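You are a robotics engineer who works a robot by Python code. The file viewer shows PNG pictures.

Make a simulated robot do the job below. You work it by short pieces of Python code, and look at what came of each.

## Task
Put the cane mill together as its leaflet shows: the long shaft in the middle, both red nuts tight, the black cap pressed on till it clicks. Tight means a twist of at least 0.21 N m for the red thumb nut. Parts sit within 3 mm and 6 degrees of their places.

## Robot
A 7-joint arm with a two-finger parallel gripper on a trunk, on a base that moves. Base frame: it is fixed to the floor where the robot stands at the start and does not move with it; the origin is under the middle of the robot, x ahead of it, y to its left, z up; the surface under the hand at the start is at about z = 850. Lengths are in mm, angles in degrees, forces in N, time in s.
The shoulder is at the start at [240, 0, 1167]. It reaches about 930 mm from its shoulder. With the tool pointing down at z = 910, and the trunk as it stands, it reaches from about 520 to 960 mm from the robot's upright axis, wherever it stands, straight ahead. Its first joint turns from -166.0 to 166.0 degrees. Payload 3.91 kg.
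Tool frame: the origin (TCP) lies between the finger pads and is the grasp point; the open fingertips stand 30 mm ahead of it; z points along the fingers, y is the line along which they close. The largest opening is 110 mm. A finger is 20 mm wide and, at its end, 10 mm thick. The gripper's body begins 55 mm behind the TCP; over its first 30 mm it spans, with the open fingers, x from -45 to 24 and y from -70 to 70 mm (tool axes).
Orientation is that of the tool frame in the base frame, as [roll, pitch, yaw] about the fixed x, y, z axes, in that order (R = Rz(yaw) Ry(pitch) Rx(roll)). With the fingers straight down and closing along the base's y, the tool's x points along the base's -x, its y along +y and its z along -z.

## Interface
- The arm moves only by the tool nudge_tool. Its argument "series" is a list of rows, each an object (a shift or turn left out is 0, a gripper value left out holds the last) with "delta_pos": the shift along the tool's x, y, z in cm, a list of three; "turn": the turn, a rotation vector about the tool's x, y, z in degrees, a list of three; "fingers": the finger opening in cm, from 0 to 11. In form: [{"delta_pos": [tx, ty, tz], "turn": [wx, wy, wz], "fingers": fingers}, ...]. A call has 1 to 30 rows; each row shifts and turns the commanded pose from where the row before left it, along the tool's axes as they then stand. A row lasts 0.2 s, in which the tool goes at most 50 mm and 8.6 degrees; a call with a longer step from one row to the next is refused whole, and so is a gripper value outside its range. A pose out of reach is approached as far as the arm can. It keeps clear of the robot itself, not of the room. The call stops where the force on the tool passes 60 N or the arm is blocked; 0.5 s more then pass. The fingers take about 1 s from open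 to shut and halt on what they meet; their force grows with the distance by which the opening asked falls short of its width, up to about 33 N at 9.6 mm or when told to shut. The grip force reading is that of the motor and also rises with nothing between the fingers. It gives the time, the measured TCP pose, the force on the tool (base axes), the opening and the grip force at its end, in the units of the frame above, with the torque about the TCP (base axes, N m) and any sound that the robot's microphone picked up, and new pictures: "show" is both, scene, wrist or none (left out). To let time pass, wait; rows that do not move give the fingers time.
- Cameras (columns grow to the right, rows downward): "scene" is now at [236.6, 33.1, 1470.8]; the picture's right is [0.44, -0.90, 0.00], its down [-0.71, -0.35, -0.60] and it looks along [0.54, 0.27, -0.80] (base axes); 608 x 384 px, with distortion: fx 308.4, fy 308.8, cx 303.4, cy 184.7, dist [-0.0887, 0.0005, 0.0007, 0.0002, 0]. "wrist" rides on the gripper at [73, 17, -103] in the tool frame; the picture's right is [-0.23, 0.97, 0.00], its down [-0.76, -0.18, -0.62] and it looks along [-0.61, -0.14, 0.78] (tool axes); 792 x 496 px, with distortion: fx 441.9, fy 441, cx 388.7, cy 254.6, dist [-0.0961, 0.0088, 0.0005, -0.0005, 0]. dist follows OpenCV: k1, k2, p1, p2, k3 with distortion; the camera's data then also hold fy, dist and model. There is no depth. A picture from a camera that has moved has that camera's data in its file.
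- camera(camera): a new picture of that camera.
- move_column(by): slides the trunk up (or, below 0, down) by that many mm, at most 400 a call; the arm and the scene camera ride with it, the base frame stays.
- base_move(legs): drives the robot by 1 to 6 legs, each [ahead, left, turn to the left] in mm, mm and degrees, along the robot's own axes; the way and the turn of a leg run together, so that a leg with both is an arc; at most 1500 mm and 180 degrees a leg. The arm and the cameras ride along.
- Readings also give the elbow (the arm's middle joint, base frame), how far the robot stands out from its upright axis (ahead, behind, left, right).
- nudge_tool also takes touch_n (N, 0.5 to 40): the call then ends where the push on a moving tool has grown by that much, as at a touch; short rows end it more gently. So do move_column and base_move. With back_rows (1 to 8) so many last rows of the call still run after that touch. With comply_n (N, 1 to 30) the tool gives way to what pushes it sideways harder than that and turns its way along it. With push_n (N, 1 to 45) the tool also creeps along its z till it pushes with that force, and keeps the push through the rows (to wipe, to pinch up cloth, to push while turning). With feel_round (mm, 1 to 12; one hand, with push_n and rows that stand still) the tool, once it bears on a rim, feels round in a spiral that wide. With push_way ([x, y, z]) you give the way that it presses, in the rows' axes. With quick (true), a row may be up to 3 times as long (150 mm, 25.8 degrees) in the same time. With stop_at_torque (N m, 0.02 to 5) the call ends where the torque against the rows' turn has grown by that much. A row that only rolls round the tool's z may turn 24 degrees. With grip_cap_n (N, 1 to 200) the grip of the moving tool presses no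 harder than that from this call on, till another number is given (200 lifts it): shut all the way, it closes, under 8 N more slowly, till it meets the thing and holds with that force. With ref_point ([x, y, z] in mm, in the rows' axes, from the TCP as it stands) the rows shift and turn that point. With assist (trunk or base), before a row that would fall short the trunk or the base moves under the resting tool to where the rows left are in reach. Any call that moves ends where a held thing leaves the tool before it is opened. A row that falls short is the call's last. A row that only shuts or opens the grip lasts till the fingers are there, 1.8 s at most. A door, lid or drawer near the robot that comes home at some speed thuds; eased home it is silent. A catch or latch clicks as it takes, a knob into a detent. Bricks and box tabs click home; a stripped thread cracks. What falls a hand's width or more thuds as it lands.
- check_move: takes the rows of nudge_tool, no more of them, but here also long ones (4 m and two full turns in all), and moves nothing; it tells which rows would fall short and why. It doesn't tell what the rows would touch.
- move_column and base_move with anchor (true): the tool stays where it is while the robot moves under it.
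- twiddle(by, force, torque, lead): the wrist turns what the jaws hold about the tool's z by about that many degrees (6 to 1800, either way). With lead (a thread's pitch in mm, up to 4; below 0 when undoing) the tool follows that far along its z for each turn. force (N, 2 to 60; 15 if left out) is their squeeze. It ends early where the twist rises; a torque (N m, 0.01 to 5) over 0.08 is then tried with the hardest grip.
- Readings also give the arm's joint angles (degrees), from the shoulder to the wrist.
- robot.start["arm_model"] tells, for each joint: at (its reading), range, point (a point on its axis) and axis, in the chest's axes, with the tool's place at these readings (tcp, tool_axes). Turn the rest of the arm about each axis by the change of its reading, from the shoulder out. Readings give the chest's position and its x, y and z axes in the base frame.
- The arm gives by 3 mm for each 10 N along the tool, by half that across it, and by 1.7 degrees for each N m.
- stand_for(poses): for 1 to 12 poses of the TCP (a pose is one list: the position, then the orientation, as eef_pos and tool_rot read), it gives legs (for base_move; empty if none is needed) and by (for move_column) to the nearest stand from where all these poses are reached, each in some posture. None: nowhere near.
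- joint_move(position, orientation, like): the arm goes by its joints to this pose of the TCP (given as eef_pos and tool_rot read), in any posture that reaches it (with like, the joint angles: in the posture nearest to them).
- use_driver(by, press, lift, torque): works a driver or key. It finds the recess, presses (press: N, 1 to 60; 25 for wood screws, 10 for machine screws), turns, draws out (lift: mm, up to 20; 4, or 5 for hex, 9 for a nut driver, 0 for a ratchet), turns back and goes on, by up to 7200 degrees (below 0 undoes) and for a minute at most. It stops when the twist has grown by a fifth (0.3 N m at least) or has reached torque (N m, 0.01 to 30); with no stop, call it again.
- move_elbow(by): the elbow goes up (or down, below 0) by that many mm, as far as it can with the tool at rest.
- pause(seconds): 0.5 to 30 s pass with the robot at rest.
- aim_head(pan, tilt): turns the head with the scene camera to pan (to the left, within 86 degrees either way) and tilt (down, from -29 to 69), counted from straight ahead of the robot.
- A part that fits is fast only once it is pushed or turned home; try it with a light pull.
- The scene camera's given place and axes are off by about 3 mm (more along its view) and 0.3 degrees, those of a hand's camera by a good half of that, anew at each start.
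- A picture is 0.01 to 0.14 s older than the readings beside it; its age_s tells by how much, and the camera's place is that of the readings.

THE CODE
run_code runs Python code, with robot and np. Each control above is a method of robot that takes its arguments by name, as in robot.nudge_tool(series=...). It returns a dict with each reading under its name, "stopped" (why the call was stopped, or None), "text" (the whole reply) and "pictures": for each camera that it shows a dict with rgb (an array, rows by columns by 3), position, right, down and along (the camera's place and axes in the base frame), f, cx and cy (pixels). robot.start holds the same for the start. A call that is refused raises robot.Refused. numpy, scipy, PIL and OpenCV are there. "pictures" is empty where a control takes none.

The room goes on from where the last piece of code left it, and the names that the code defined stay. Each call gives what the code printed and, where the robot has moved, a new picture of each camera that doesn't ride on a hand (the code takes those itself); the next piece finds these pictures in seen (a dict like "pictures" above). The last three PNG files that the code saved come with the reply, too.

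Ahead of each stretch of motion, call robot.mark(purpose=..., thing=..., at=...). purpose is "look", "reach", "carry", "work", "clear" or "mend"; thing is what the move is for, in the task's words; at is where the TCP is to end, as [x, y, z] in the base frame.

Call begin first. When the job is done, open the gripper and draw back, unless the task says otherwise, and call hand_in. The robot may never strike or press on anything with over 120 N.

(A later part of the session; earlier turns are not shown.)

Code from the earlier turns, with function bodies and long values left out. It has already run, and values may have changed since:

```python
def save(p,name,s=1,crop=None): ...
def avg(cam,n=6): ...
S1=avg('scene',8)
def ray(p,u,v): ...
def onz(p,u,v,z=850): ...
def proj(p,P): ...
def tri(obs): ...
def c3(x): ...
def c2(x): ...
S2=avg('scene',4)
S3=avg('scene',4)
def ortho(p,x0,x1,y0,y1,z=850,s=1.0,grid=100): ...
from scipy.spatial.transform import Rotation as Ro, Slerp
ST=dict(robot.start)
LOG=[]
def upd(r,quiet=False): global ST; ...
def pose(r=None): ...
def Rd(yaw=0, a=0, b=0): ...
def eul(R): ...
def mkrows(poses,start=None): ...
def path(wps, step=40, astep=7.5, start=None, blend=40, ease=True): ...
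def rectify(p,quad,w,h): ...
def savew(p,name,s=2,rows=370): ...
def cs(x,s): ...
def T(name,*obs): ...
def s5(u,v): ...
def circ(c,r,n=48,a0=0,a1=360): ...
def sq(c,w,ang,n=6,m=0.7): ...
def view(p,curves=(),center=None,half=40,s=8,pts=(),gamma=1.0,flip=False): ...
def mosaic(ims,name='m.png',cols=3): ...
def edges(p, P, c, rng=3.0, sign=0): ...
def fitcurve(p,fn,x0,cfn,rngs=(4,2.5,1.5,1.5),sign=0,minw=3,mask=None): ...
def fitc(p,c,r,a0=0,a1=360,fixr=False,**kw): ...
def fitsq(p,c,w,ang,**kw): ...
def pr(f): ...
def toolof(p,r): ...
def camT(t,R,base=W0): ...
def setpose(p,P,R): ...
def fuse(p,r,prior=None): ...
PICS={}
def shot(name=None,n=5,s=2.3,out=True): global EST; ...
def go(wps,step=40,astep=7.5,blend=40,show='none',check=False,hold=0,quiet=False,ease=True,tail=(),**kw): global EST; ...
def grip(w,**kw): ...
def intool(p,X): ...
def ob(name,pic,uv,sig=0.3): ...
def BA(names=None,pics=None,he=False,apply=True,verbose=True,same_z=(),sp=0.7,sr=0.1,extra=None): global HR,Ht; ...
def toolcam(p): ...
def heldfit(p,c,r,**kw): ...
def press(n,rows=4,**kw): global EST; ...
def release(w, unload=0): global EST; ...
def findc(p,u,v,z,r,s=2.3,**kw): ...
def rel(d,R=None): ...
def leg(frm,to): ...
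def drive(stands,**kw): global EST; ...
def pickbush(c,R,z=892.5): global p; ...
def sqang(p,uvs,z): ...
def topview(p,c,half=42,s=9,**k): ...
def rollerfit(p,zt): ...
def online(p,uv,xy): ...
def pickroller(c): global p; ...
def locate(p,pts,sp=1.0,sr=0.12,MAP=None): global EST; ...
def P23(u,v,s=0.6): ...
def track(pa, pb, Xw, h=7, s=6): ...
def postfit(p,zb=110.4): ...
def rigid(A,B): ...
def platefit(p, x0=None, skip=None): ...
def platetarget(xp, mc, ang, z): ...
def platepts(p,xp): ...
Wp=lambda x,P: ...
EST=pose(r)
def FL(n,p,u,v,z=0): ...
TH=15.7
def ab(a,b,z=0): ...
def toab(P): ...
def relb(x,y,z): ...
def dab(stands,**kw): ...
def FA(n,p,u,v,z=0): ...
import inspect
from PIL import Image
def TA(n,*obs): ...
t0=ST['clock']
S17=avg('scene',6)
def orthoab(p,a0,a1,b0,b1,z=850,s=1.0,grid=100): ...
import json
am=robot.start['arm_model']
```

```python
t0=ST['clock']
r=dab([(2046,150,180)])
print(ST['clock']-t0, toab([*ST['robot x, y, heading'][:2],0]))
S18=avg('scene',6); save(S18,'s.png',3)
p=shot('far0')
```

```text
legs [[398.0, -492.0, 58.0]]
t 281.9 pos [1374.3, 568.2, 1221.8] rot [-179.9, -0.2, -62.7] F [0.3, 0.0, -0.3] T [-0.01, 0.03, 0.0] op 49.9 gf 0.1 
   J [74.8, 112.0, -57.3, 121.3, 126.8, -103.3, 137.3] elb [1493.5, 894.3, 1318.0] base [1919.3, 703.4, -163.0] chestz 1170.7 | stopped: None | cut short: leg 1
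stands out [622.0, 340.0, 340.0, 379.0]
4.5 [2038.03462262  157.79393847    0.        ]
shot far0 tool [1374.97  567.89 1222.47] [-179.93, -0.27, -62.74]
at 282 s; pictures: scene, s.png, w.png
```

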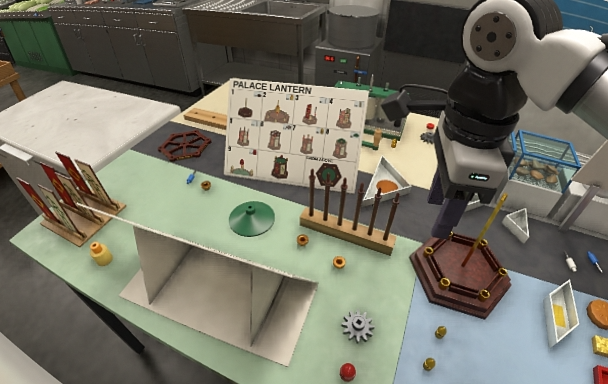

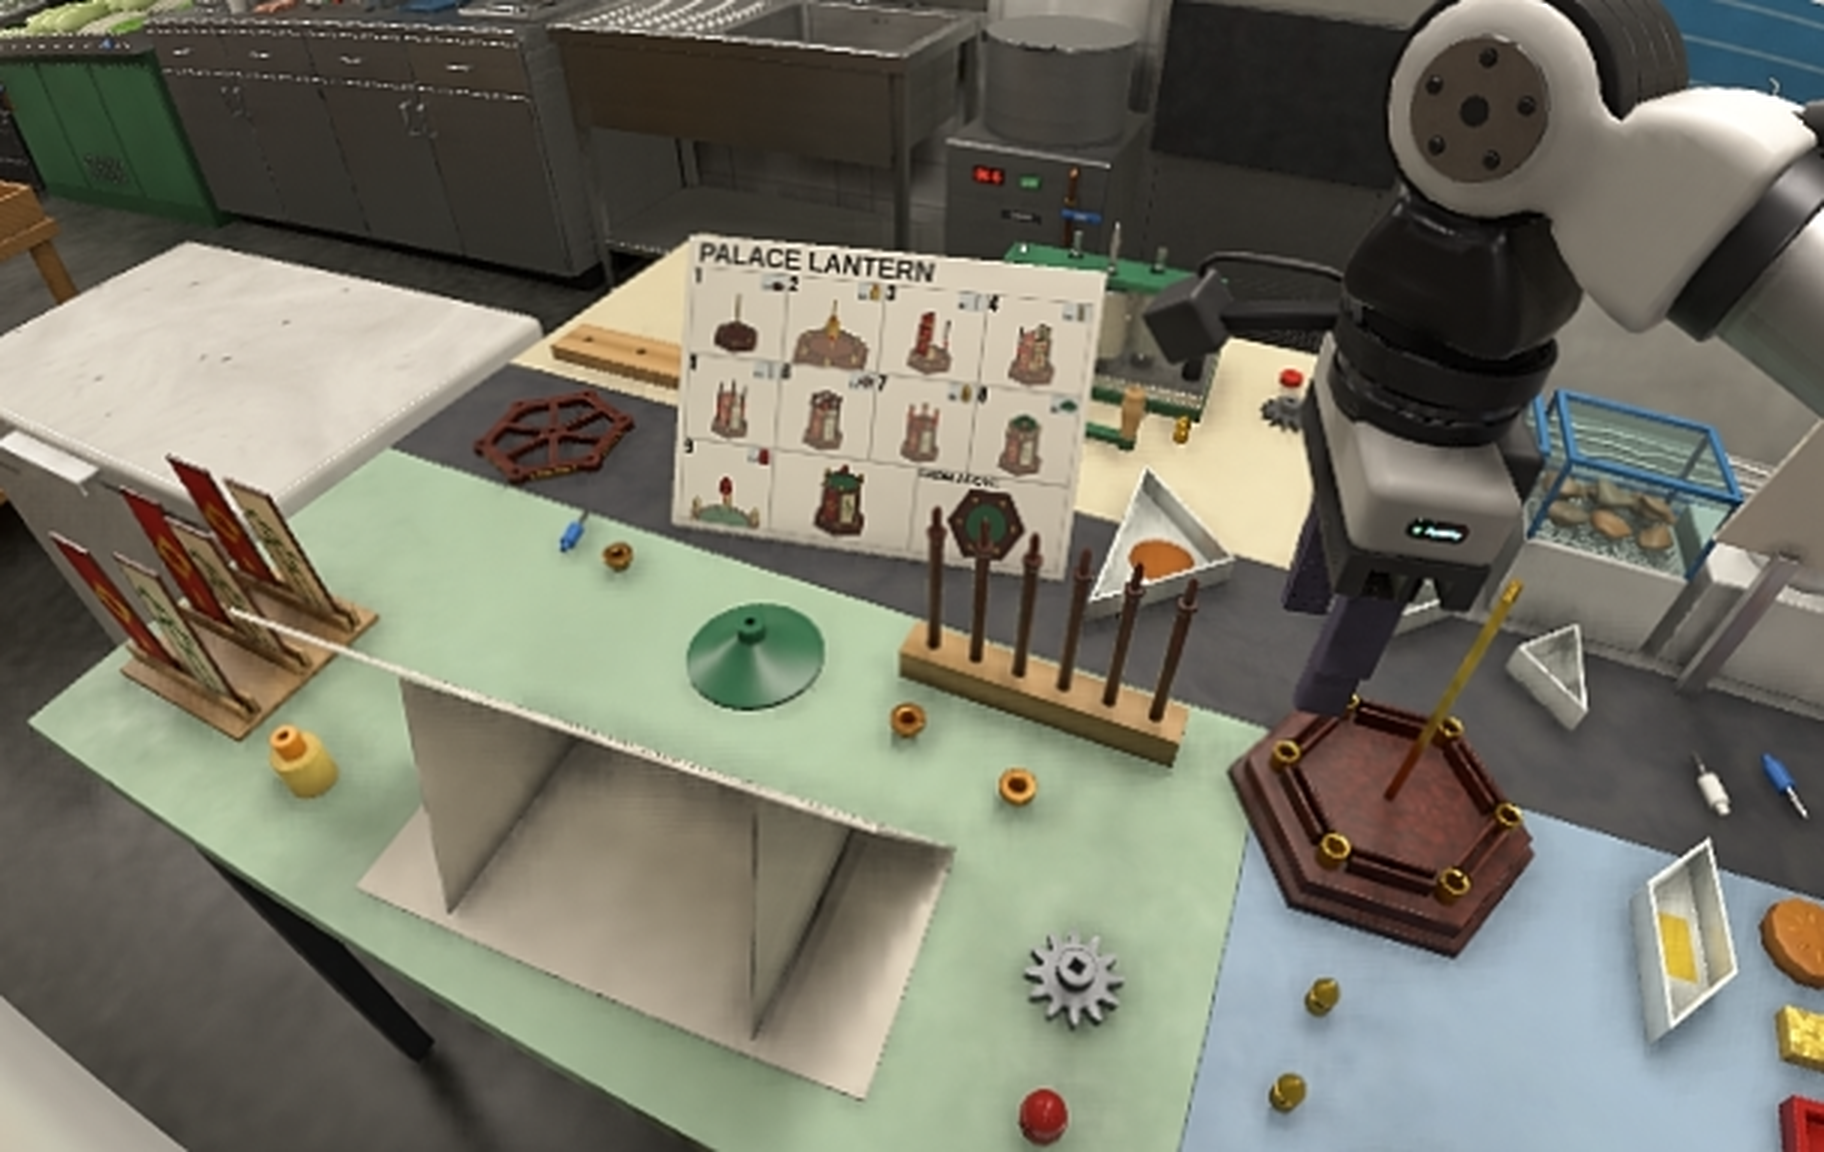

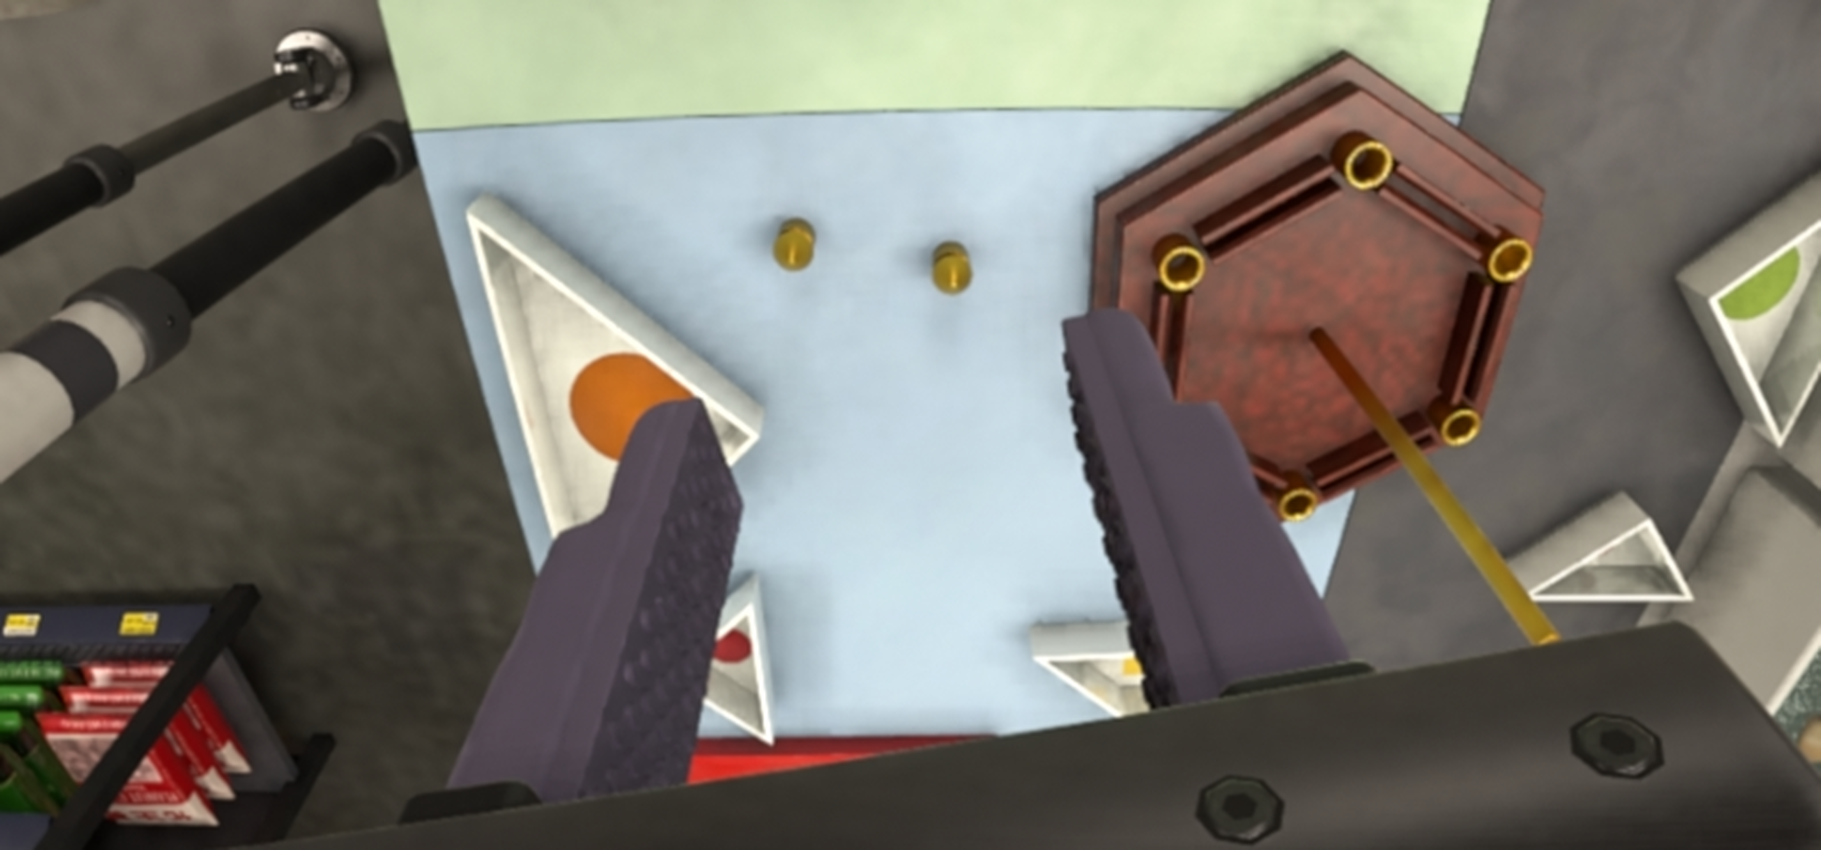

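```python
for n,u,v,z in [('F1',618,552,869),('F2',908,717,869),('F3',1017,785,869),('gear',1076,965,876.5)]: FA(n,S18,u,v,z)
TA('post1 top',(S17,599,415),(S18,937,510)); TA('post6 top',(S17,794,350),(S18,1194,581))
TA('post1 base',(S17,630,548),(S18,934,646)); TA('post6 base',(S17,803,478),(S18,1156,720))
TA('spindle top',(S17,953,236),(S18,1516,583)); TA('leaf top',(S17,884,490),(S18,954,850))
TA('tri apex',(S17,615,372),(S18,1147,467)); TA('tri apex2',(S17,735,392),(S18,1234,559))
TA('board top',(S17,527,220),(S18,1107,271)); TA('gear',(S17,926,604),(S18,1076,965))
Image.fromarray(orthoab(S18,850,1700,-500,500,s=1.4)).save('a.png')
def FK(q,r=None):
    r=r or ST
    C=np.array(r['chest position'],float); A=np.array(r['chest axes'],float).T
    pts=[np.array(x,float) for x in am['point']]; axs=[np.array(x,float)/np.linalg.norm(x) for x in am['axis']]
    tcp=np.array(am['tcp'],float); Rt=Ro.from_matrix(np.array(am['tool_axes'],float).T)
    for i in range(7):
        Ri=Ro.from_rotvec(axs[i]*np.radians(q[i]-am['at'][i])); o=pts[i].copy()
        for j in range(i+1,7): pts[j]=o+Ri.apply(pts[j]-o); axs[j]=Ri.apply(axs[j])
        tcp=o+Ri.apply(tcp-o); Rt=Ri*Rt
    return [C+A@x for x in pts],C+A@tcp,Ro.from_matrix(A)*Rt
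pts,tcp,Rt=FK(ST['joint angles']); print([toab(x).round() for x in pts],toab(tcp).round(),eul(Rt),toab(ST['elbow']).round())
```

```text
F1 [1277. -426.  869.]
F2 [1350.  -74.  869.]
F3 [1378.   32.  869.]
gear [1504.  116.  876.]
post1 top [1281.  -79. 1040.] [[0.2, 0.2], [-0.0, -0.3]]
post6 top [1282.  118. 1039.] [[-0.0, -0.0], [-0.0, 0.1]]
post1 base [1275.  -81.  880.] [[0.2, 0.3], [-0.0, -0.4]]
post6 base [1277.  119.  879.] [[0.4, 0.4], [-0.1, -0.7]]
spindle top [1286.  306. 1110.] [[-0.2, -0.3], [0.0, 0.6]]
leaf top [1558.   42. 1073.] [[2.0, 1.6], [-0.4, -3.8]]
tri apex [941.  35. 881.] [[-0.2, -0.2], [0.0, 0.4]]
tri apex2 [1041.  151.  863.] [[-1.0, -1.2], [0.1, 1.9]]
board top [ 980.  -32. 1114.] [[-0.4, -0.6], [-0.0, 0.9]]
gear [1503.  116.  874.] [[-0.2, -0.1], [0.0, 0.3]]
[array([1801.,  153., 1271.]), array([1801.,  153., 1171.]), array([1772.,  249., 1211.]), array([1679.,  457., 1324.]), array([1600.,  380., 1371.]), array([1477.,  176., 1428.]), array([1477.,  176., 1358.])] [1477.  175. 1223.] [179.95, -0.22, -62.68] [1680.  457. 1318.]
at 282 s; pictures: a.png
```

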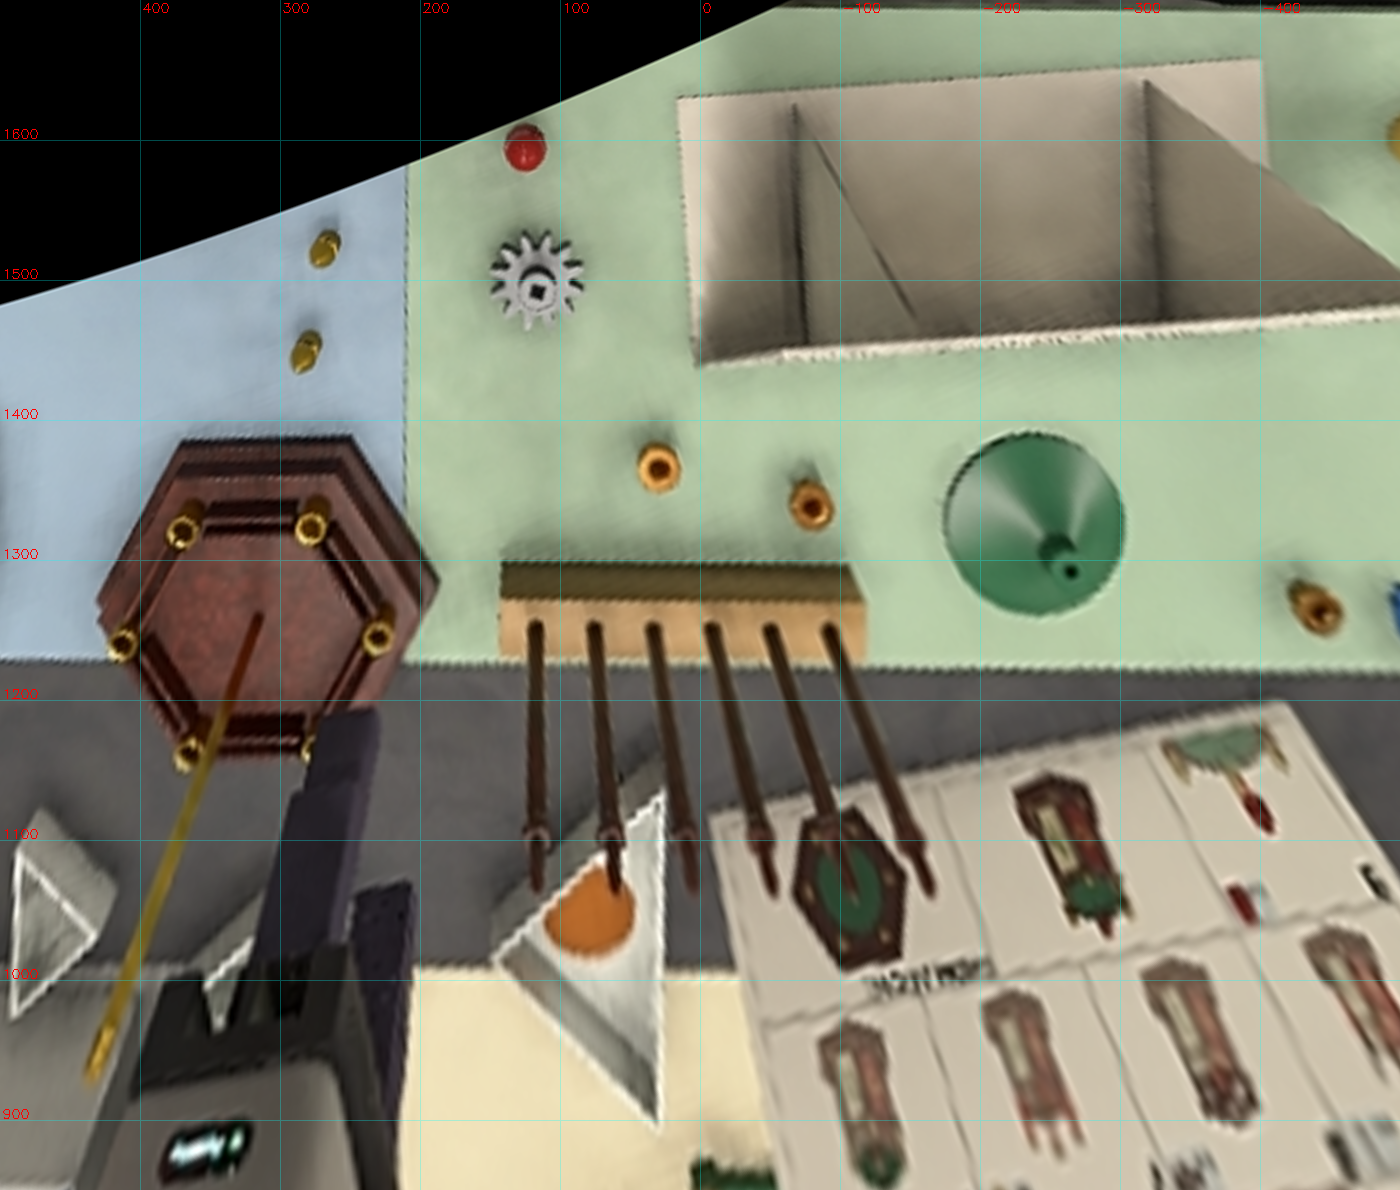

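```python
def swiv(r):
    C=np.array(r['chest position'],float); A=np.array(r['chest axes'],float).T
    S=C+A@[100,0,0]; P,R=pose(r); W=P+R.apply([0,0,-205]); E=np.array(r['elbow'],float)
    u=(W-S); d=np.linalg.norm(u); u/=d; up=np.array([0,0,1.])-u*u[2]; up/=np.linalg.norm(up); rt=np.cross(u,up)
    e=E-S; return round(d), round(np.degrees(np.arctan2(e@rt,e@up))), round(W[2]-S[2]), round(np.degrees(np.arctan2(u@A[:,1],u@A[:,0])))
last=None
for i,r_ in enumerate(LOG):
    try: s=swiv(r_)
    except Exception as e: continue
    if last is None or abs(s[0]-last[0])>25 or abs(s[1]-last[1])>8: print(i,r_['clock'],s,np.round(r_['joint angles']).tolist(),r_['chest position'][2]); last=s
```

```text
0 8.5 (709, 91, 232, 20) [-2.0, 108.0, -82.0, 34.0, 71.0, -74.0, 34.0] 1166.3
2 14.0 (471, 92, 100, 11) [45.0, 96.0, -79.0, 110.0, 100.0, -98.0, 52.0] 1166.7
3 16.1 (612, 90, -9, 4) [34.0, 89.0, -91.0, 75.0, 89.0, -89.0, 62.0] 1167.9
6 20.3 (509, 90, -1, 14) [37.0, 90.0, -90.0, 102.0, 90.0, -90.0, 65.0] 1168.9
11 29.4 (578, 85, -5, 53) [-11.0, 92.0, -94.0, 85.0, 93.0, -87.0, 126.0] 1169.7
13 32.7 (627, 87, -30, 47) [-12.0, 90.0, -95.0, 71.0, 92.0, -85.0, 113.0] 1169.7
16 38.2 (470, 87, 3, 19) [36.0, 92.0, -91.0, 110.0, 91.0, -88.0, 104.0] 1169.5
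25 54.4 (506, 95, -73, -36) [88.0, 81.0, -93.0, 103.0, 80.0, -89.0, 5.0] 1170.1
27 59.8 (388, 87, -1, 33) [30.0, 93.0, -92.0, 127.0, 92.0, -87.0, 37.0] 1170.1
31 67.7 (428, 94, -11, -29) [89.0, 86.0, -89.0, 119.0, 87.0, -93.0, 15.0] 1170.1
34 74.2 (370, 79, 0, 42) [22.0, 100.0, -95.0, 130.0, 95.0, -80.0, 107.0] 1169.9
38 82.3 (604, 91, 132, -23) [62.0, 100.0, -82.0, 78.0, 98.0, -100.0, 16.0] 1167.9
43 91.0 (483, 81, 121, 33) [23.0, 105.0, -83.0, 107.0, 107.0, -92.0, 84.0] 1169.7
44 92.3 (441, 81, 105, 37) [24.0, 105.0, -83.0, 116.0, 107.0, -90.0, 92.0] 1169.7
48 101.6 (648, 90, 97, -30) [62.0, 97.0, -84.0, 64.0, 94.0, -98.0, 2.0] 1168.9
51 109.7 (452, 80, 110, 45) [14.0, 106.0, -83.0, 114.0, 107.0, -90.0, 114.0] 1168.3
55 119.4 (705, 91, 95, -36) [56.0, 97.0, -88.0, 38.0, 93.0, -97.0, -18.0] 1168.6
58 127.2 (380, 78, 113, 32) [35.0, 108.0, -79.0, 128.0, 110.0, -88.0, 78.0] 1166.3
62 133.1 (407, 79, 164, 32) [34.0, 110.0, -73.0, 123.0, 116.0, -92.0, 76.0] 1169.8
64 141.3 (350, 82, 62, 27) [41.0, 101.0, -84.0, 133.0, 102.0, -87.0, 63.0] 1169.7
67 147.0 (475, 89, 170, -37) [93.0, 103.0, -73.0, 109.0, 108.0, -101.0, -26.0] 1170.1
71 153.2 (442, 88, 31, -39) [98.0, 94.0, -88.0, 116.0, 95.0, -90.0, -27.0] 1170.2
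74 160.2 (622, 78, 59, 45) [-9.0, 102.0, -97.0, 73.0, 104.0, -87.0, 80.0] 1170.5
77 168.2 (665, 90, 167, -56) [86.0, 103.0, -82.0, 57.0, 97.0, -103.0, 16.0] 1170.1
79 171.6 (638, 92, 139, -56) [90.0, 100.0, -82.0, 67.0, 96.0, -102.0, 21.0] 1170.0
83 181.6 (421, 81, 105, 41) [21.0, 105.0, -82.0, 120.0, 107.0, -90.0, -5.0] 1169.0
84 183.4 (459, 80, -46, 54) [1.0, 95.0, -100.0, 113.0, 90.0, -79.0, 4.0] 1169.0
90 192.9 (394, 83, 179, 7) [61.0, 108.0, -68.0, 126.0, 117.0, -96.0, 56.0] 1169.0
91 197.0 (592, 82, 147, -44) [86.0, 106.0, -86.0, 82.0, 106.0, -95.0, 85.0] 1168.8
92 198.2 (545, 82, 144, -49) [97.0, 106.0, -84.0, 93.0, 106.0, -94.0, 86.0] 1169.5
100 230.5 (414, 80, 257, -5) [76.0, 115.0, -58.0, 121.0, 128.0, -101.0, 136.0] 1170.0
at 282 s; pictures: none, as the robot has not moved
```

```python
Y=TH+180
robot.mark(purpose="reach",thing="gear",at=[float(x) for x in ab(1504,116,894)])
r=dab([(2040,55,180)])
print(toab([*ST['robot x, y, heading'][:2],0]))
RG=Rd(Y)
go([(ab(1504,116,1010),RG,44),(ab(1504,116,894),RG,44)],check=True)
go([(ab(1504,116,1110),RG,44),(ab(1125,228,1110),RG,44),(ab(1125,228,894),RG,44)],check=True)
print(toab(EST[0]))
```

```text
legs [[-1.0, 103.0, -1.0]]
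t 283.7 pos [1402.9, 480.2, 1222.7] rot [-179.9, -0.2, -64.0] F [0.4, -1.1, 0.7] T [0.01, 0.0, 0.01] op 49.9 gf 0.1 
   J [74.8, 112.0, -57.3, 121.3, 126.8, -103.3, 137.3] elb [1526.5, 802.2, 1319.5] base [1954.4, 603.6, -164.0] chestz 1169.3 | stopped: None | 
stands out [623.0, 340.0, 340.0, 379.0]
[2044.81917841   52.21922653    0.        ]
every row is in reach
every row is in reach
[1480.50258522   82.65921097 1222.7       ]
at 284 s; pictures: scene
```

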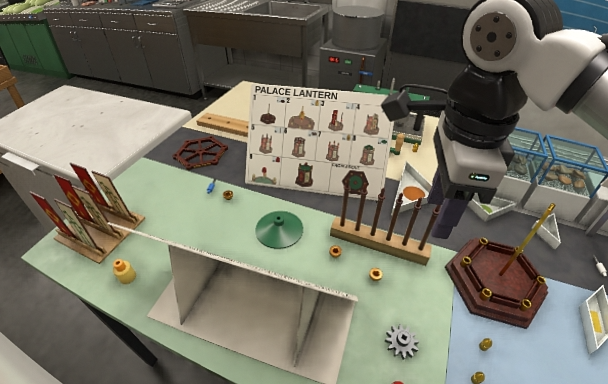

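```python
r=go([(ab(1504,116,1085),RG,44),(ab(1504,116,975),RG,44)],step=40,astep=8.2,blend=30)
p=shot('g3over')
print(toab(ST['elbow']).round())
f=fitc(p,ab(1504,116,876.5),13,rngs=(9,5,2.5,1.5)); pr(f); print(toab(f['c']))
mosaic([view(p,[circ(f['c'],f['r'])],half=80,s=5),topview(p,f['c'],half=45,s=9)],'m.png')
```

```text
t 286.9 pos [1415.8, 520.2, 975.6] rot [179.9, -0.4, 15.9] F [0.2, -0.4, 0.4] T [0.02, -0.02, 0.04] op 43.7 gf 0.0 
   J [82.8, 91.4, -87.9, 141.0, 92.8, -90.3, 58.3] elb [1545.7, 858.5, 1180.9] base [1954.4, 603.4, -164.0] chestz 1168.3 | stopped: None | joints allow a turn about the tool's z of: [110.0, -230.0]
shot g3over tool [1416.66  520.07  975.88] [179.86, -0.35, 15.83]
[1720.  408. 1181.]
{'c': [1415.16, 519.07, 876.5], 'r': 12.61, 'res': 0.29, 'n': 45, 'uv': [389.9, 112.13]}
[1502.82741105  116.76272397  876.5       ]
at 287 s; pictures: scene, w.png, m.png
```

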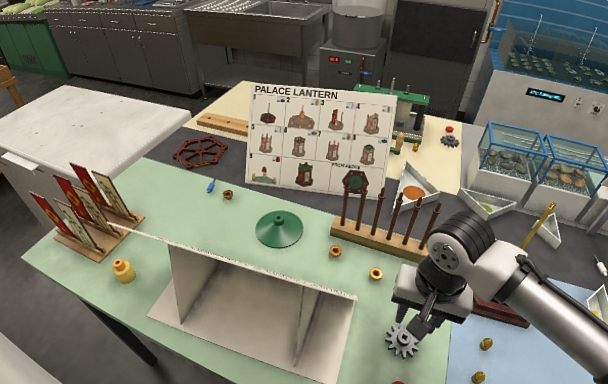

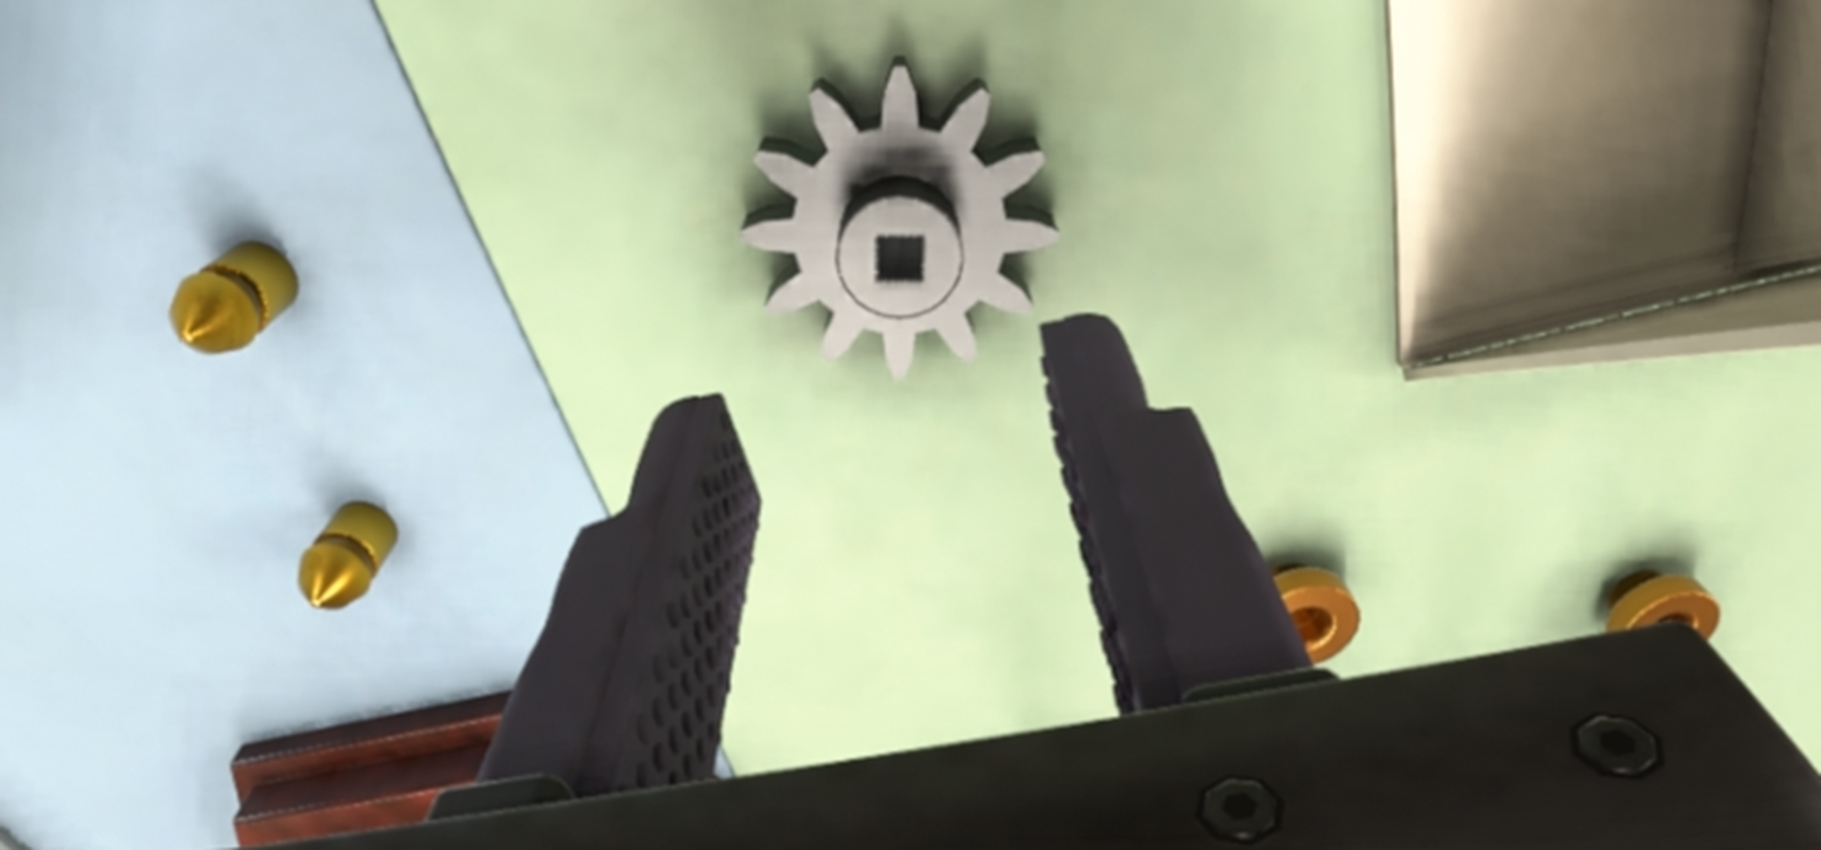

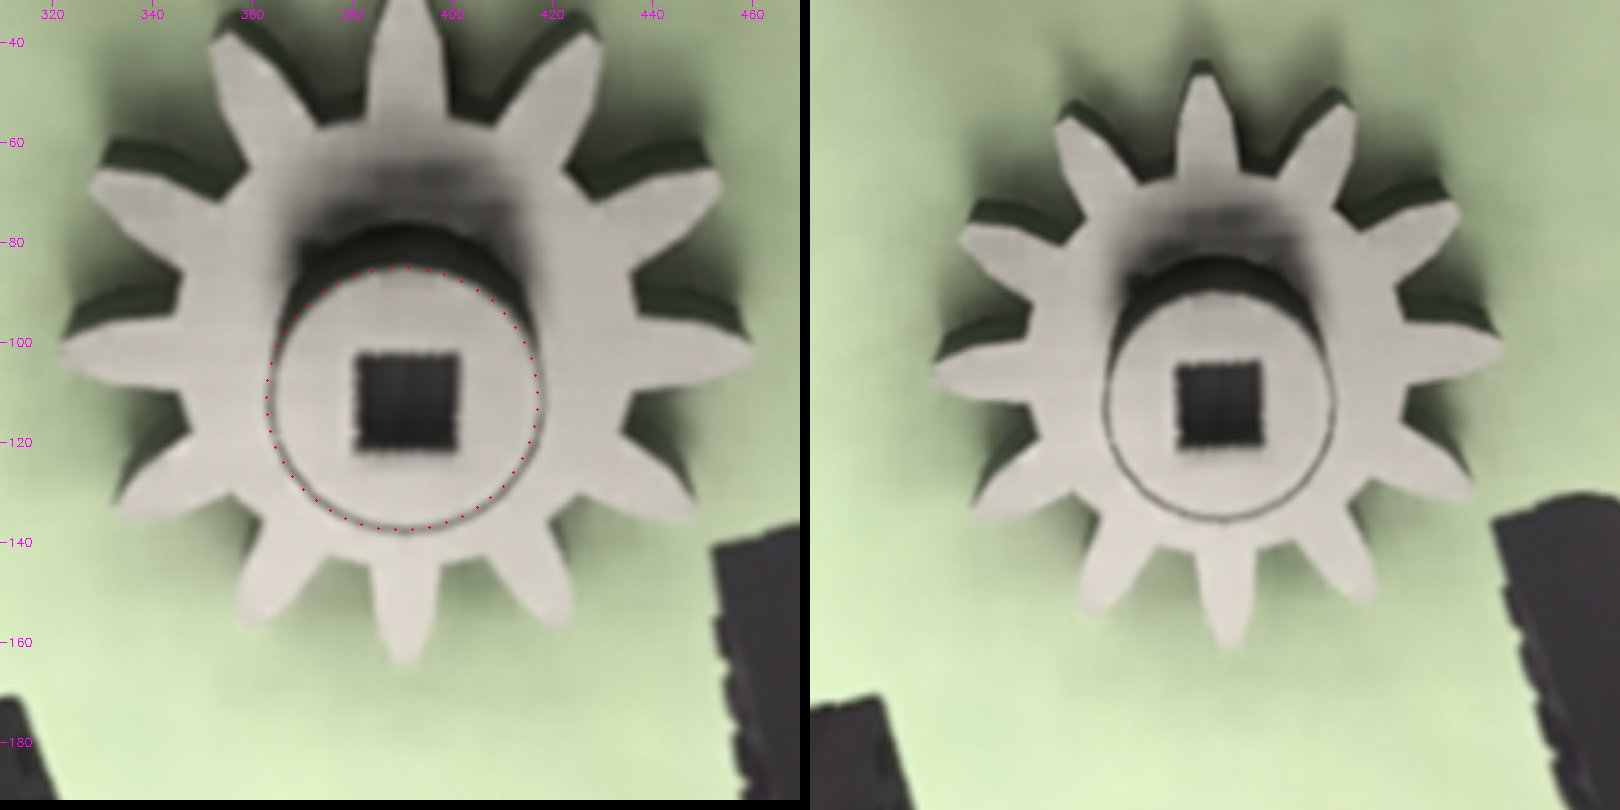

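```python
G3=f['c'].copy()
def pickhub(c,R,z=895,op=44,mid=True):
    global p
    r=go(([([c[0],c[1],z+25],R,op)] if mid else [])+[([c[0],c[1],z],R,op)],step=25,blend=10)
    p=shot('pre',out=False); f=fitc(p,[p['tp'][0],p['tp'][1],876.5],12.8,rngs=(7,4,2,1.5)); pr(f); t=intool(p,f['c']); print(t)
    if not(np.abs(t[:2]).max()<3 and f['n']>30 and abs(f['r']-12.8)<0.7):
        savew(p,'w.png',2.3); raise Exception('hub not between the fingers')
    r=grip(0); assert 21<r['opening']<27
    return t
t=pickhub(G3,RG); PICS['g3pre']=p
p=shot('g3held')
```

```text
t 288.3 pos [1413.0, 517.7, 895.0] rot [-179.8, 0.4, 15.9] F [0.0, -0.2, -0.1] T [0.0, 0.03, 0.0] op 43.7 gf 0.1 
   J [82.1, 86.0, -102.2, 139.6, 77.6, -85.2, 58.5] elb [1544.6, 857.0, 1134.8] base [1954.4, 603.4, -164.0] chestz 1169.3 | stopped: None | joints allow a turn about the tool's z of: [120.0, -230.0]
shot pre tool [1414.5   518.52  895.12] [-179.8, 0.36, 15.86]
{'c': [1415.51, 518.98, 876.5], 'r': 12.86, 'res': 0.14, 'n': 44, 'uv': [386.73, 195.34]}
[ 1.21748295 -0.10208938 18.61175292]
t 289.5 pos [1413.1, 518.1, 894.7] rot [-179.7, 0.4, 15.9] F [-1.2, 0.5, 1.7] T [0.06, -0.04, -0.03] op 23.4 gf 32.7 
   J [82.0, 86.1, -102.1, 139.6, 77.7, -85.2, 58.5] elb [1543.3, 852.4, 1139.8] base [1954.4, 603.4, -164.0] chestz 1169.3 | stopped: None | mean force: [-0.23, 0.17, 0.8] joints allow a turn about the tool's z of: [120.0, -230.0]
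shot g3held tool [1414.47  518.42  894.91] [-179.68, 0.37, 15.82]
at 290 s; pictures: scene, w.png
```

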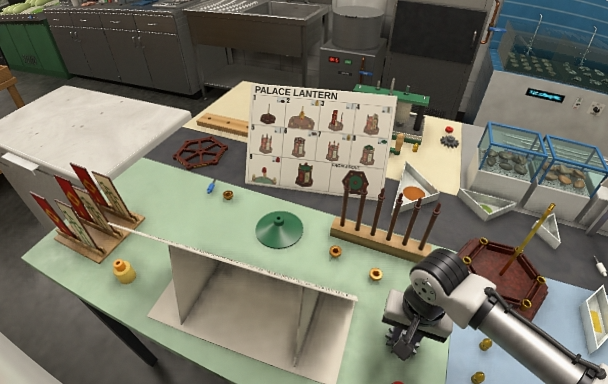

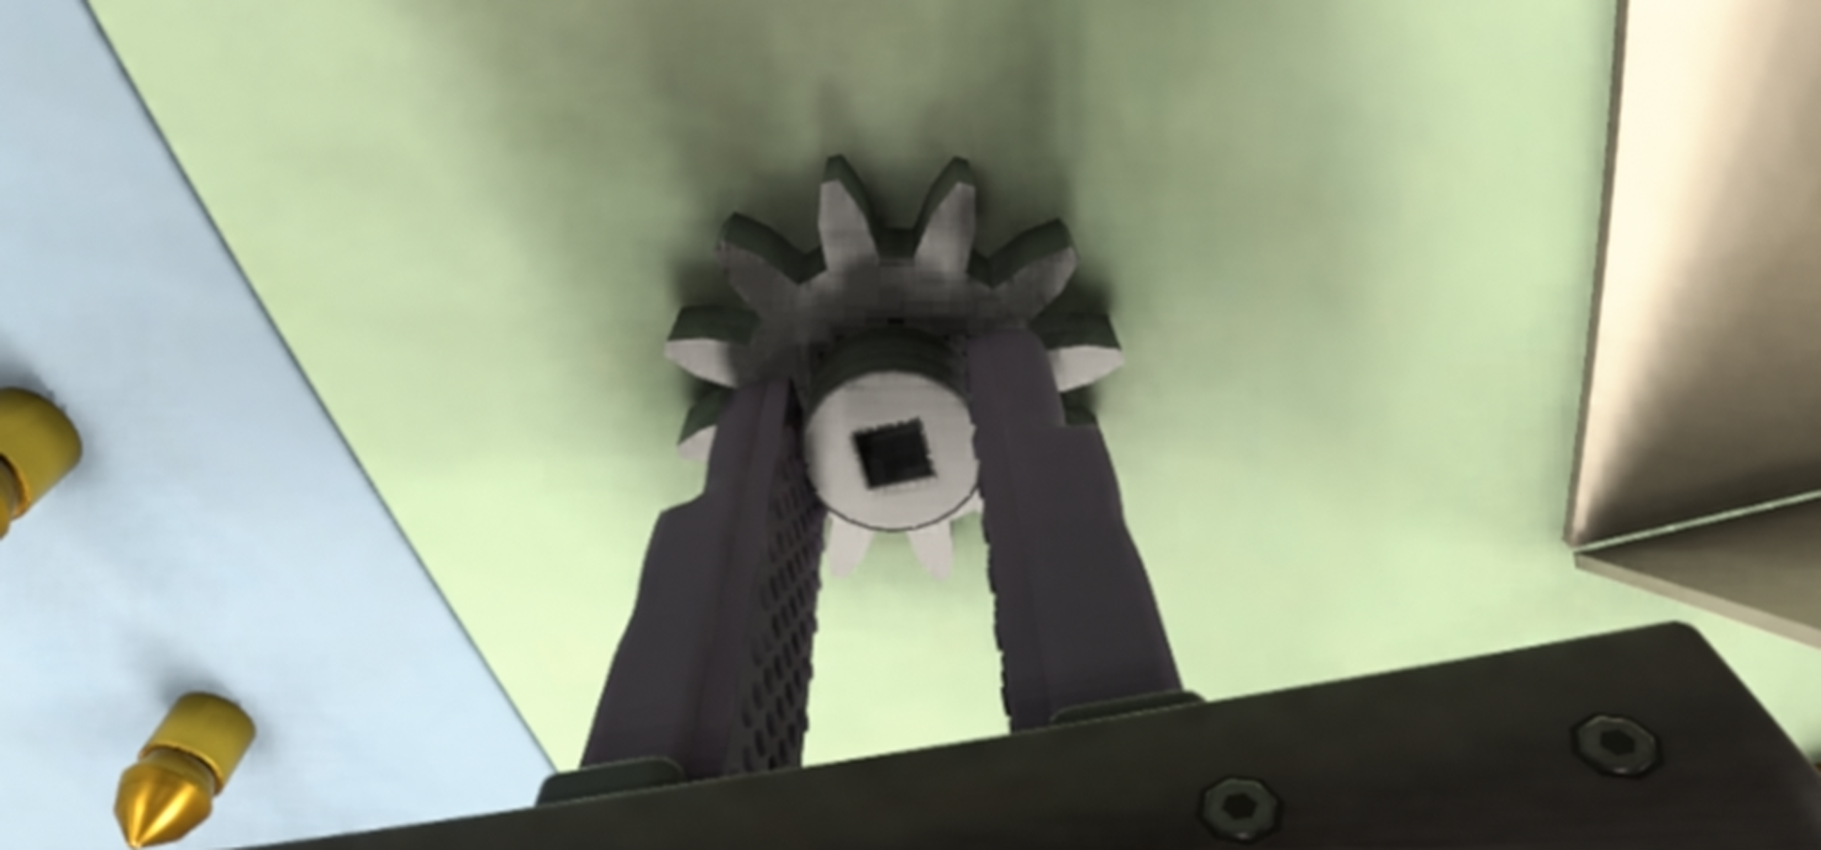

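```python
PG=ab(1125,225,895)
robot.mark(purpose="carry",thing="gear",at=[float(x) for x in PG])
r=go([(ab(1480,130,1100),RG),(ab(1125,222,1115),RG),(ab(1125,222,1010),RG)],step=45,blend=70)
p=shot('g3patch')
pts,tcp,Rt=FK(ST['joint angles']); print([toab(x).round() for x in pts],toab(tcp).round(),swiv(ST))
S19=avg('scene',4); save(S19,'s.png',3)
```

```text
t 293.4 pos [1020.3, 516.3, 1008.9] rot [179.9, 0.0, 15.8] F [1.2, 0.1, -1.4] T [0.02, 0.01, 0.01] op 23.4 gf 32.9 
   J [33.7, 93.0, -87.6, 39.3, 90.2, -93.9, 5.6] elb [1368.3, 616.2, 1190.4] base [1954.5, 603.4, -164.0] chestz 1168.9 | stopped: None | joints allow a turn about the tool's z of: [160.0, -170.0]
shot g3patch tool [1021.1   517.13 1008.74] [179.88, -0.07, 15.74]
[array([1803.,   54., 1269.]), array([1803.,   54., 1169.]), array([1713.,  114., 1175.]), array([1484.,  224., 1189.]), array([1366.,  247., 1197.]), array([1123.,  223., 1213.]), array([1123.,  223., 1143.])] [1123.  222. 1008.] (703, 91, 45, -14)
at 293 s; pictures: scene, w.png, s.png
```

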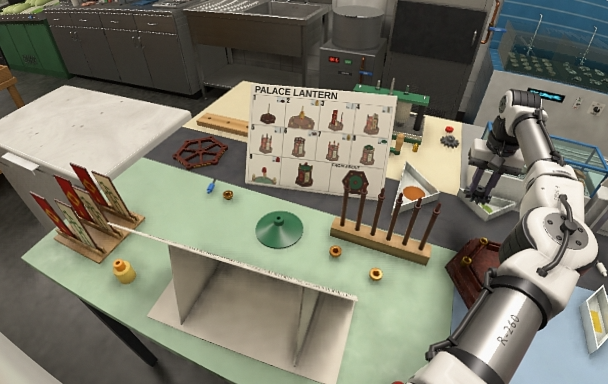

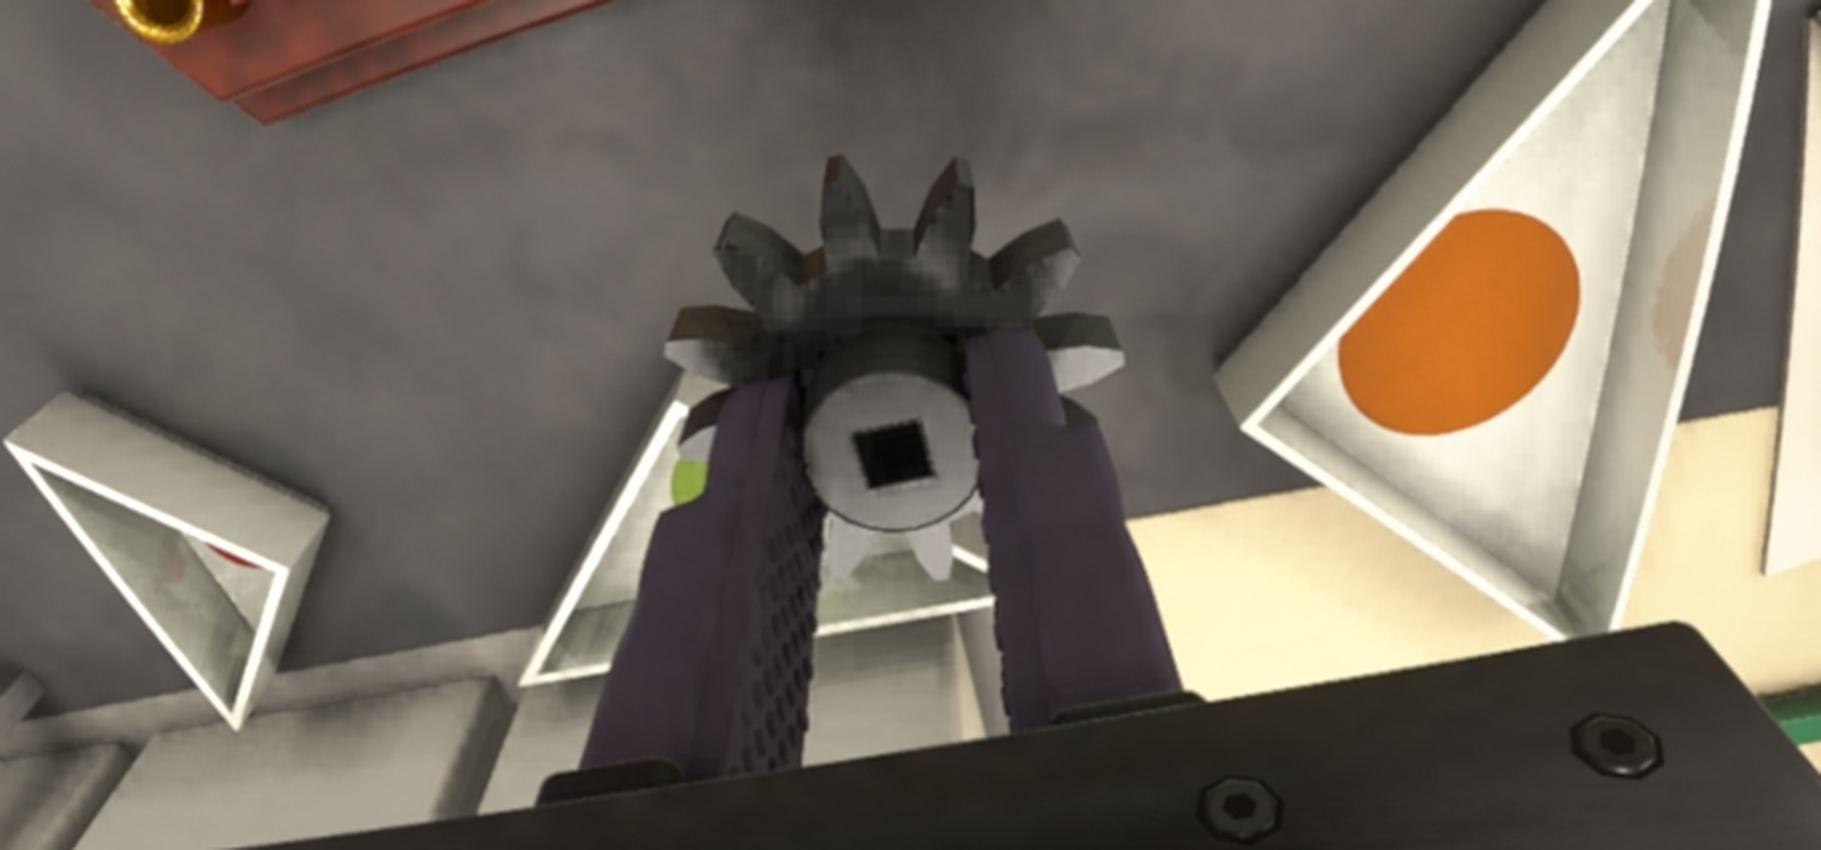

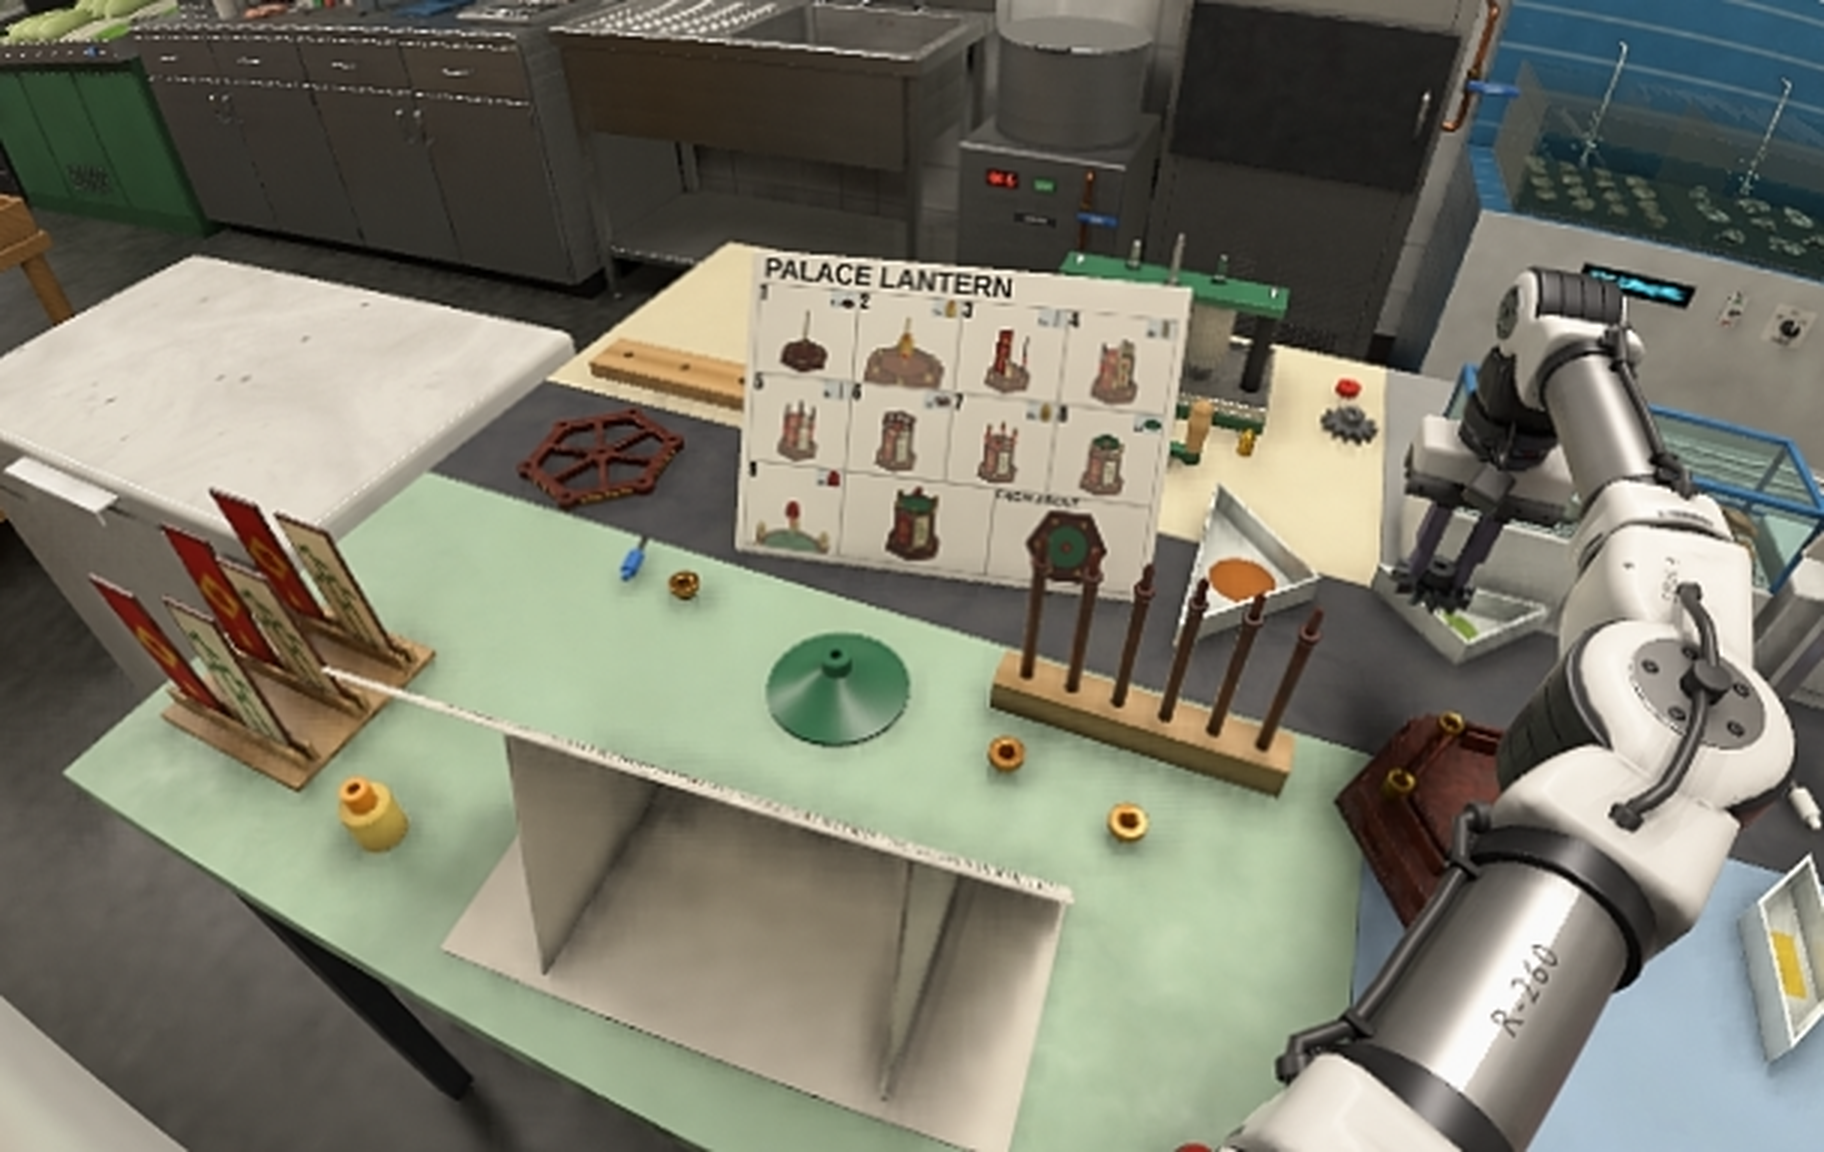

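```python
def WA(n,p,u,v,z=850): q=toab(onz(p,cs(u,2.3),cs(v,2.3),z)); print(n,q.round()); return q
WA('tray1 corner',p,1215,378); WA('tray1 edge',p,1545,0); WA('hex',p,265,125); WA('hex edge',p,610,0); WA('tray2 apex',p,683,372);WA('tray2 apex top',p,680,403,881); WA('tray2 l',p,523,685,881)
FA('tray2 apex',S19,1460,663,850);FA('tray2 l',S19,1378,592,850);FA('tray1',S19,1313,596,850);FA('tray1',S19,1180,662,850)
for n,u,v,z in [('F1',683,581,869),('F2',1006,751,869),('F3',1129,821,869)]: FA(n,S19,u,v,z)
```

```text
tray1 corner [1045.  145.  850.]
tray1 edge [1130.   61.  850.]
hex [1172.  371.  850.]
hex edge [1175.  276.  850.]
tray2 apex [1081.  292.  850.]
tray2 apex top [1086.  285.  881.]
tray2 l [1004.  369.  881.]
tray2 apex [1086.  291.  850.]
tray2 l [1014.  213.  850.]
tray1 [1046.  150.  850.]
tray1 [1183.   40.  850.]
F1 [1278. -428.  869.]
F2 [1350.  -75.  869.]
F3 [1378.   32.  869.]
at 293 s; pictures: none, as the robot has not moved
```

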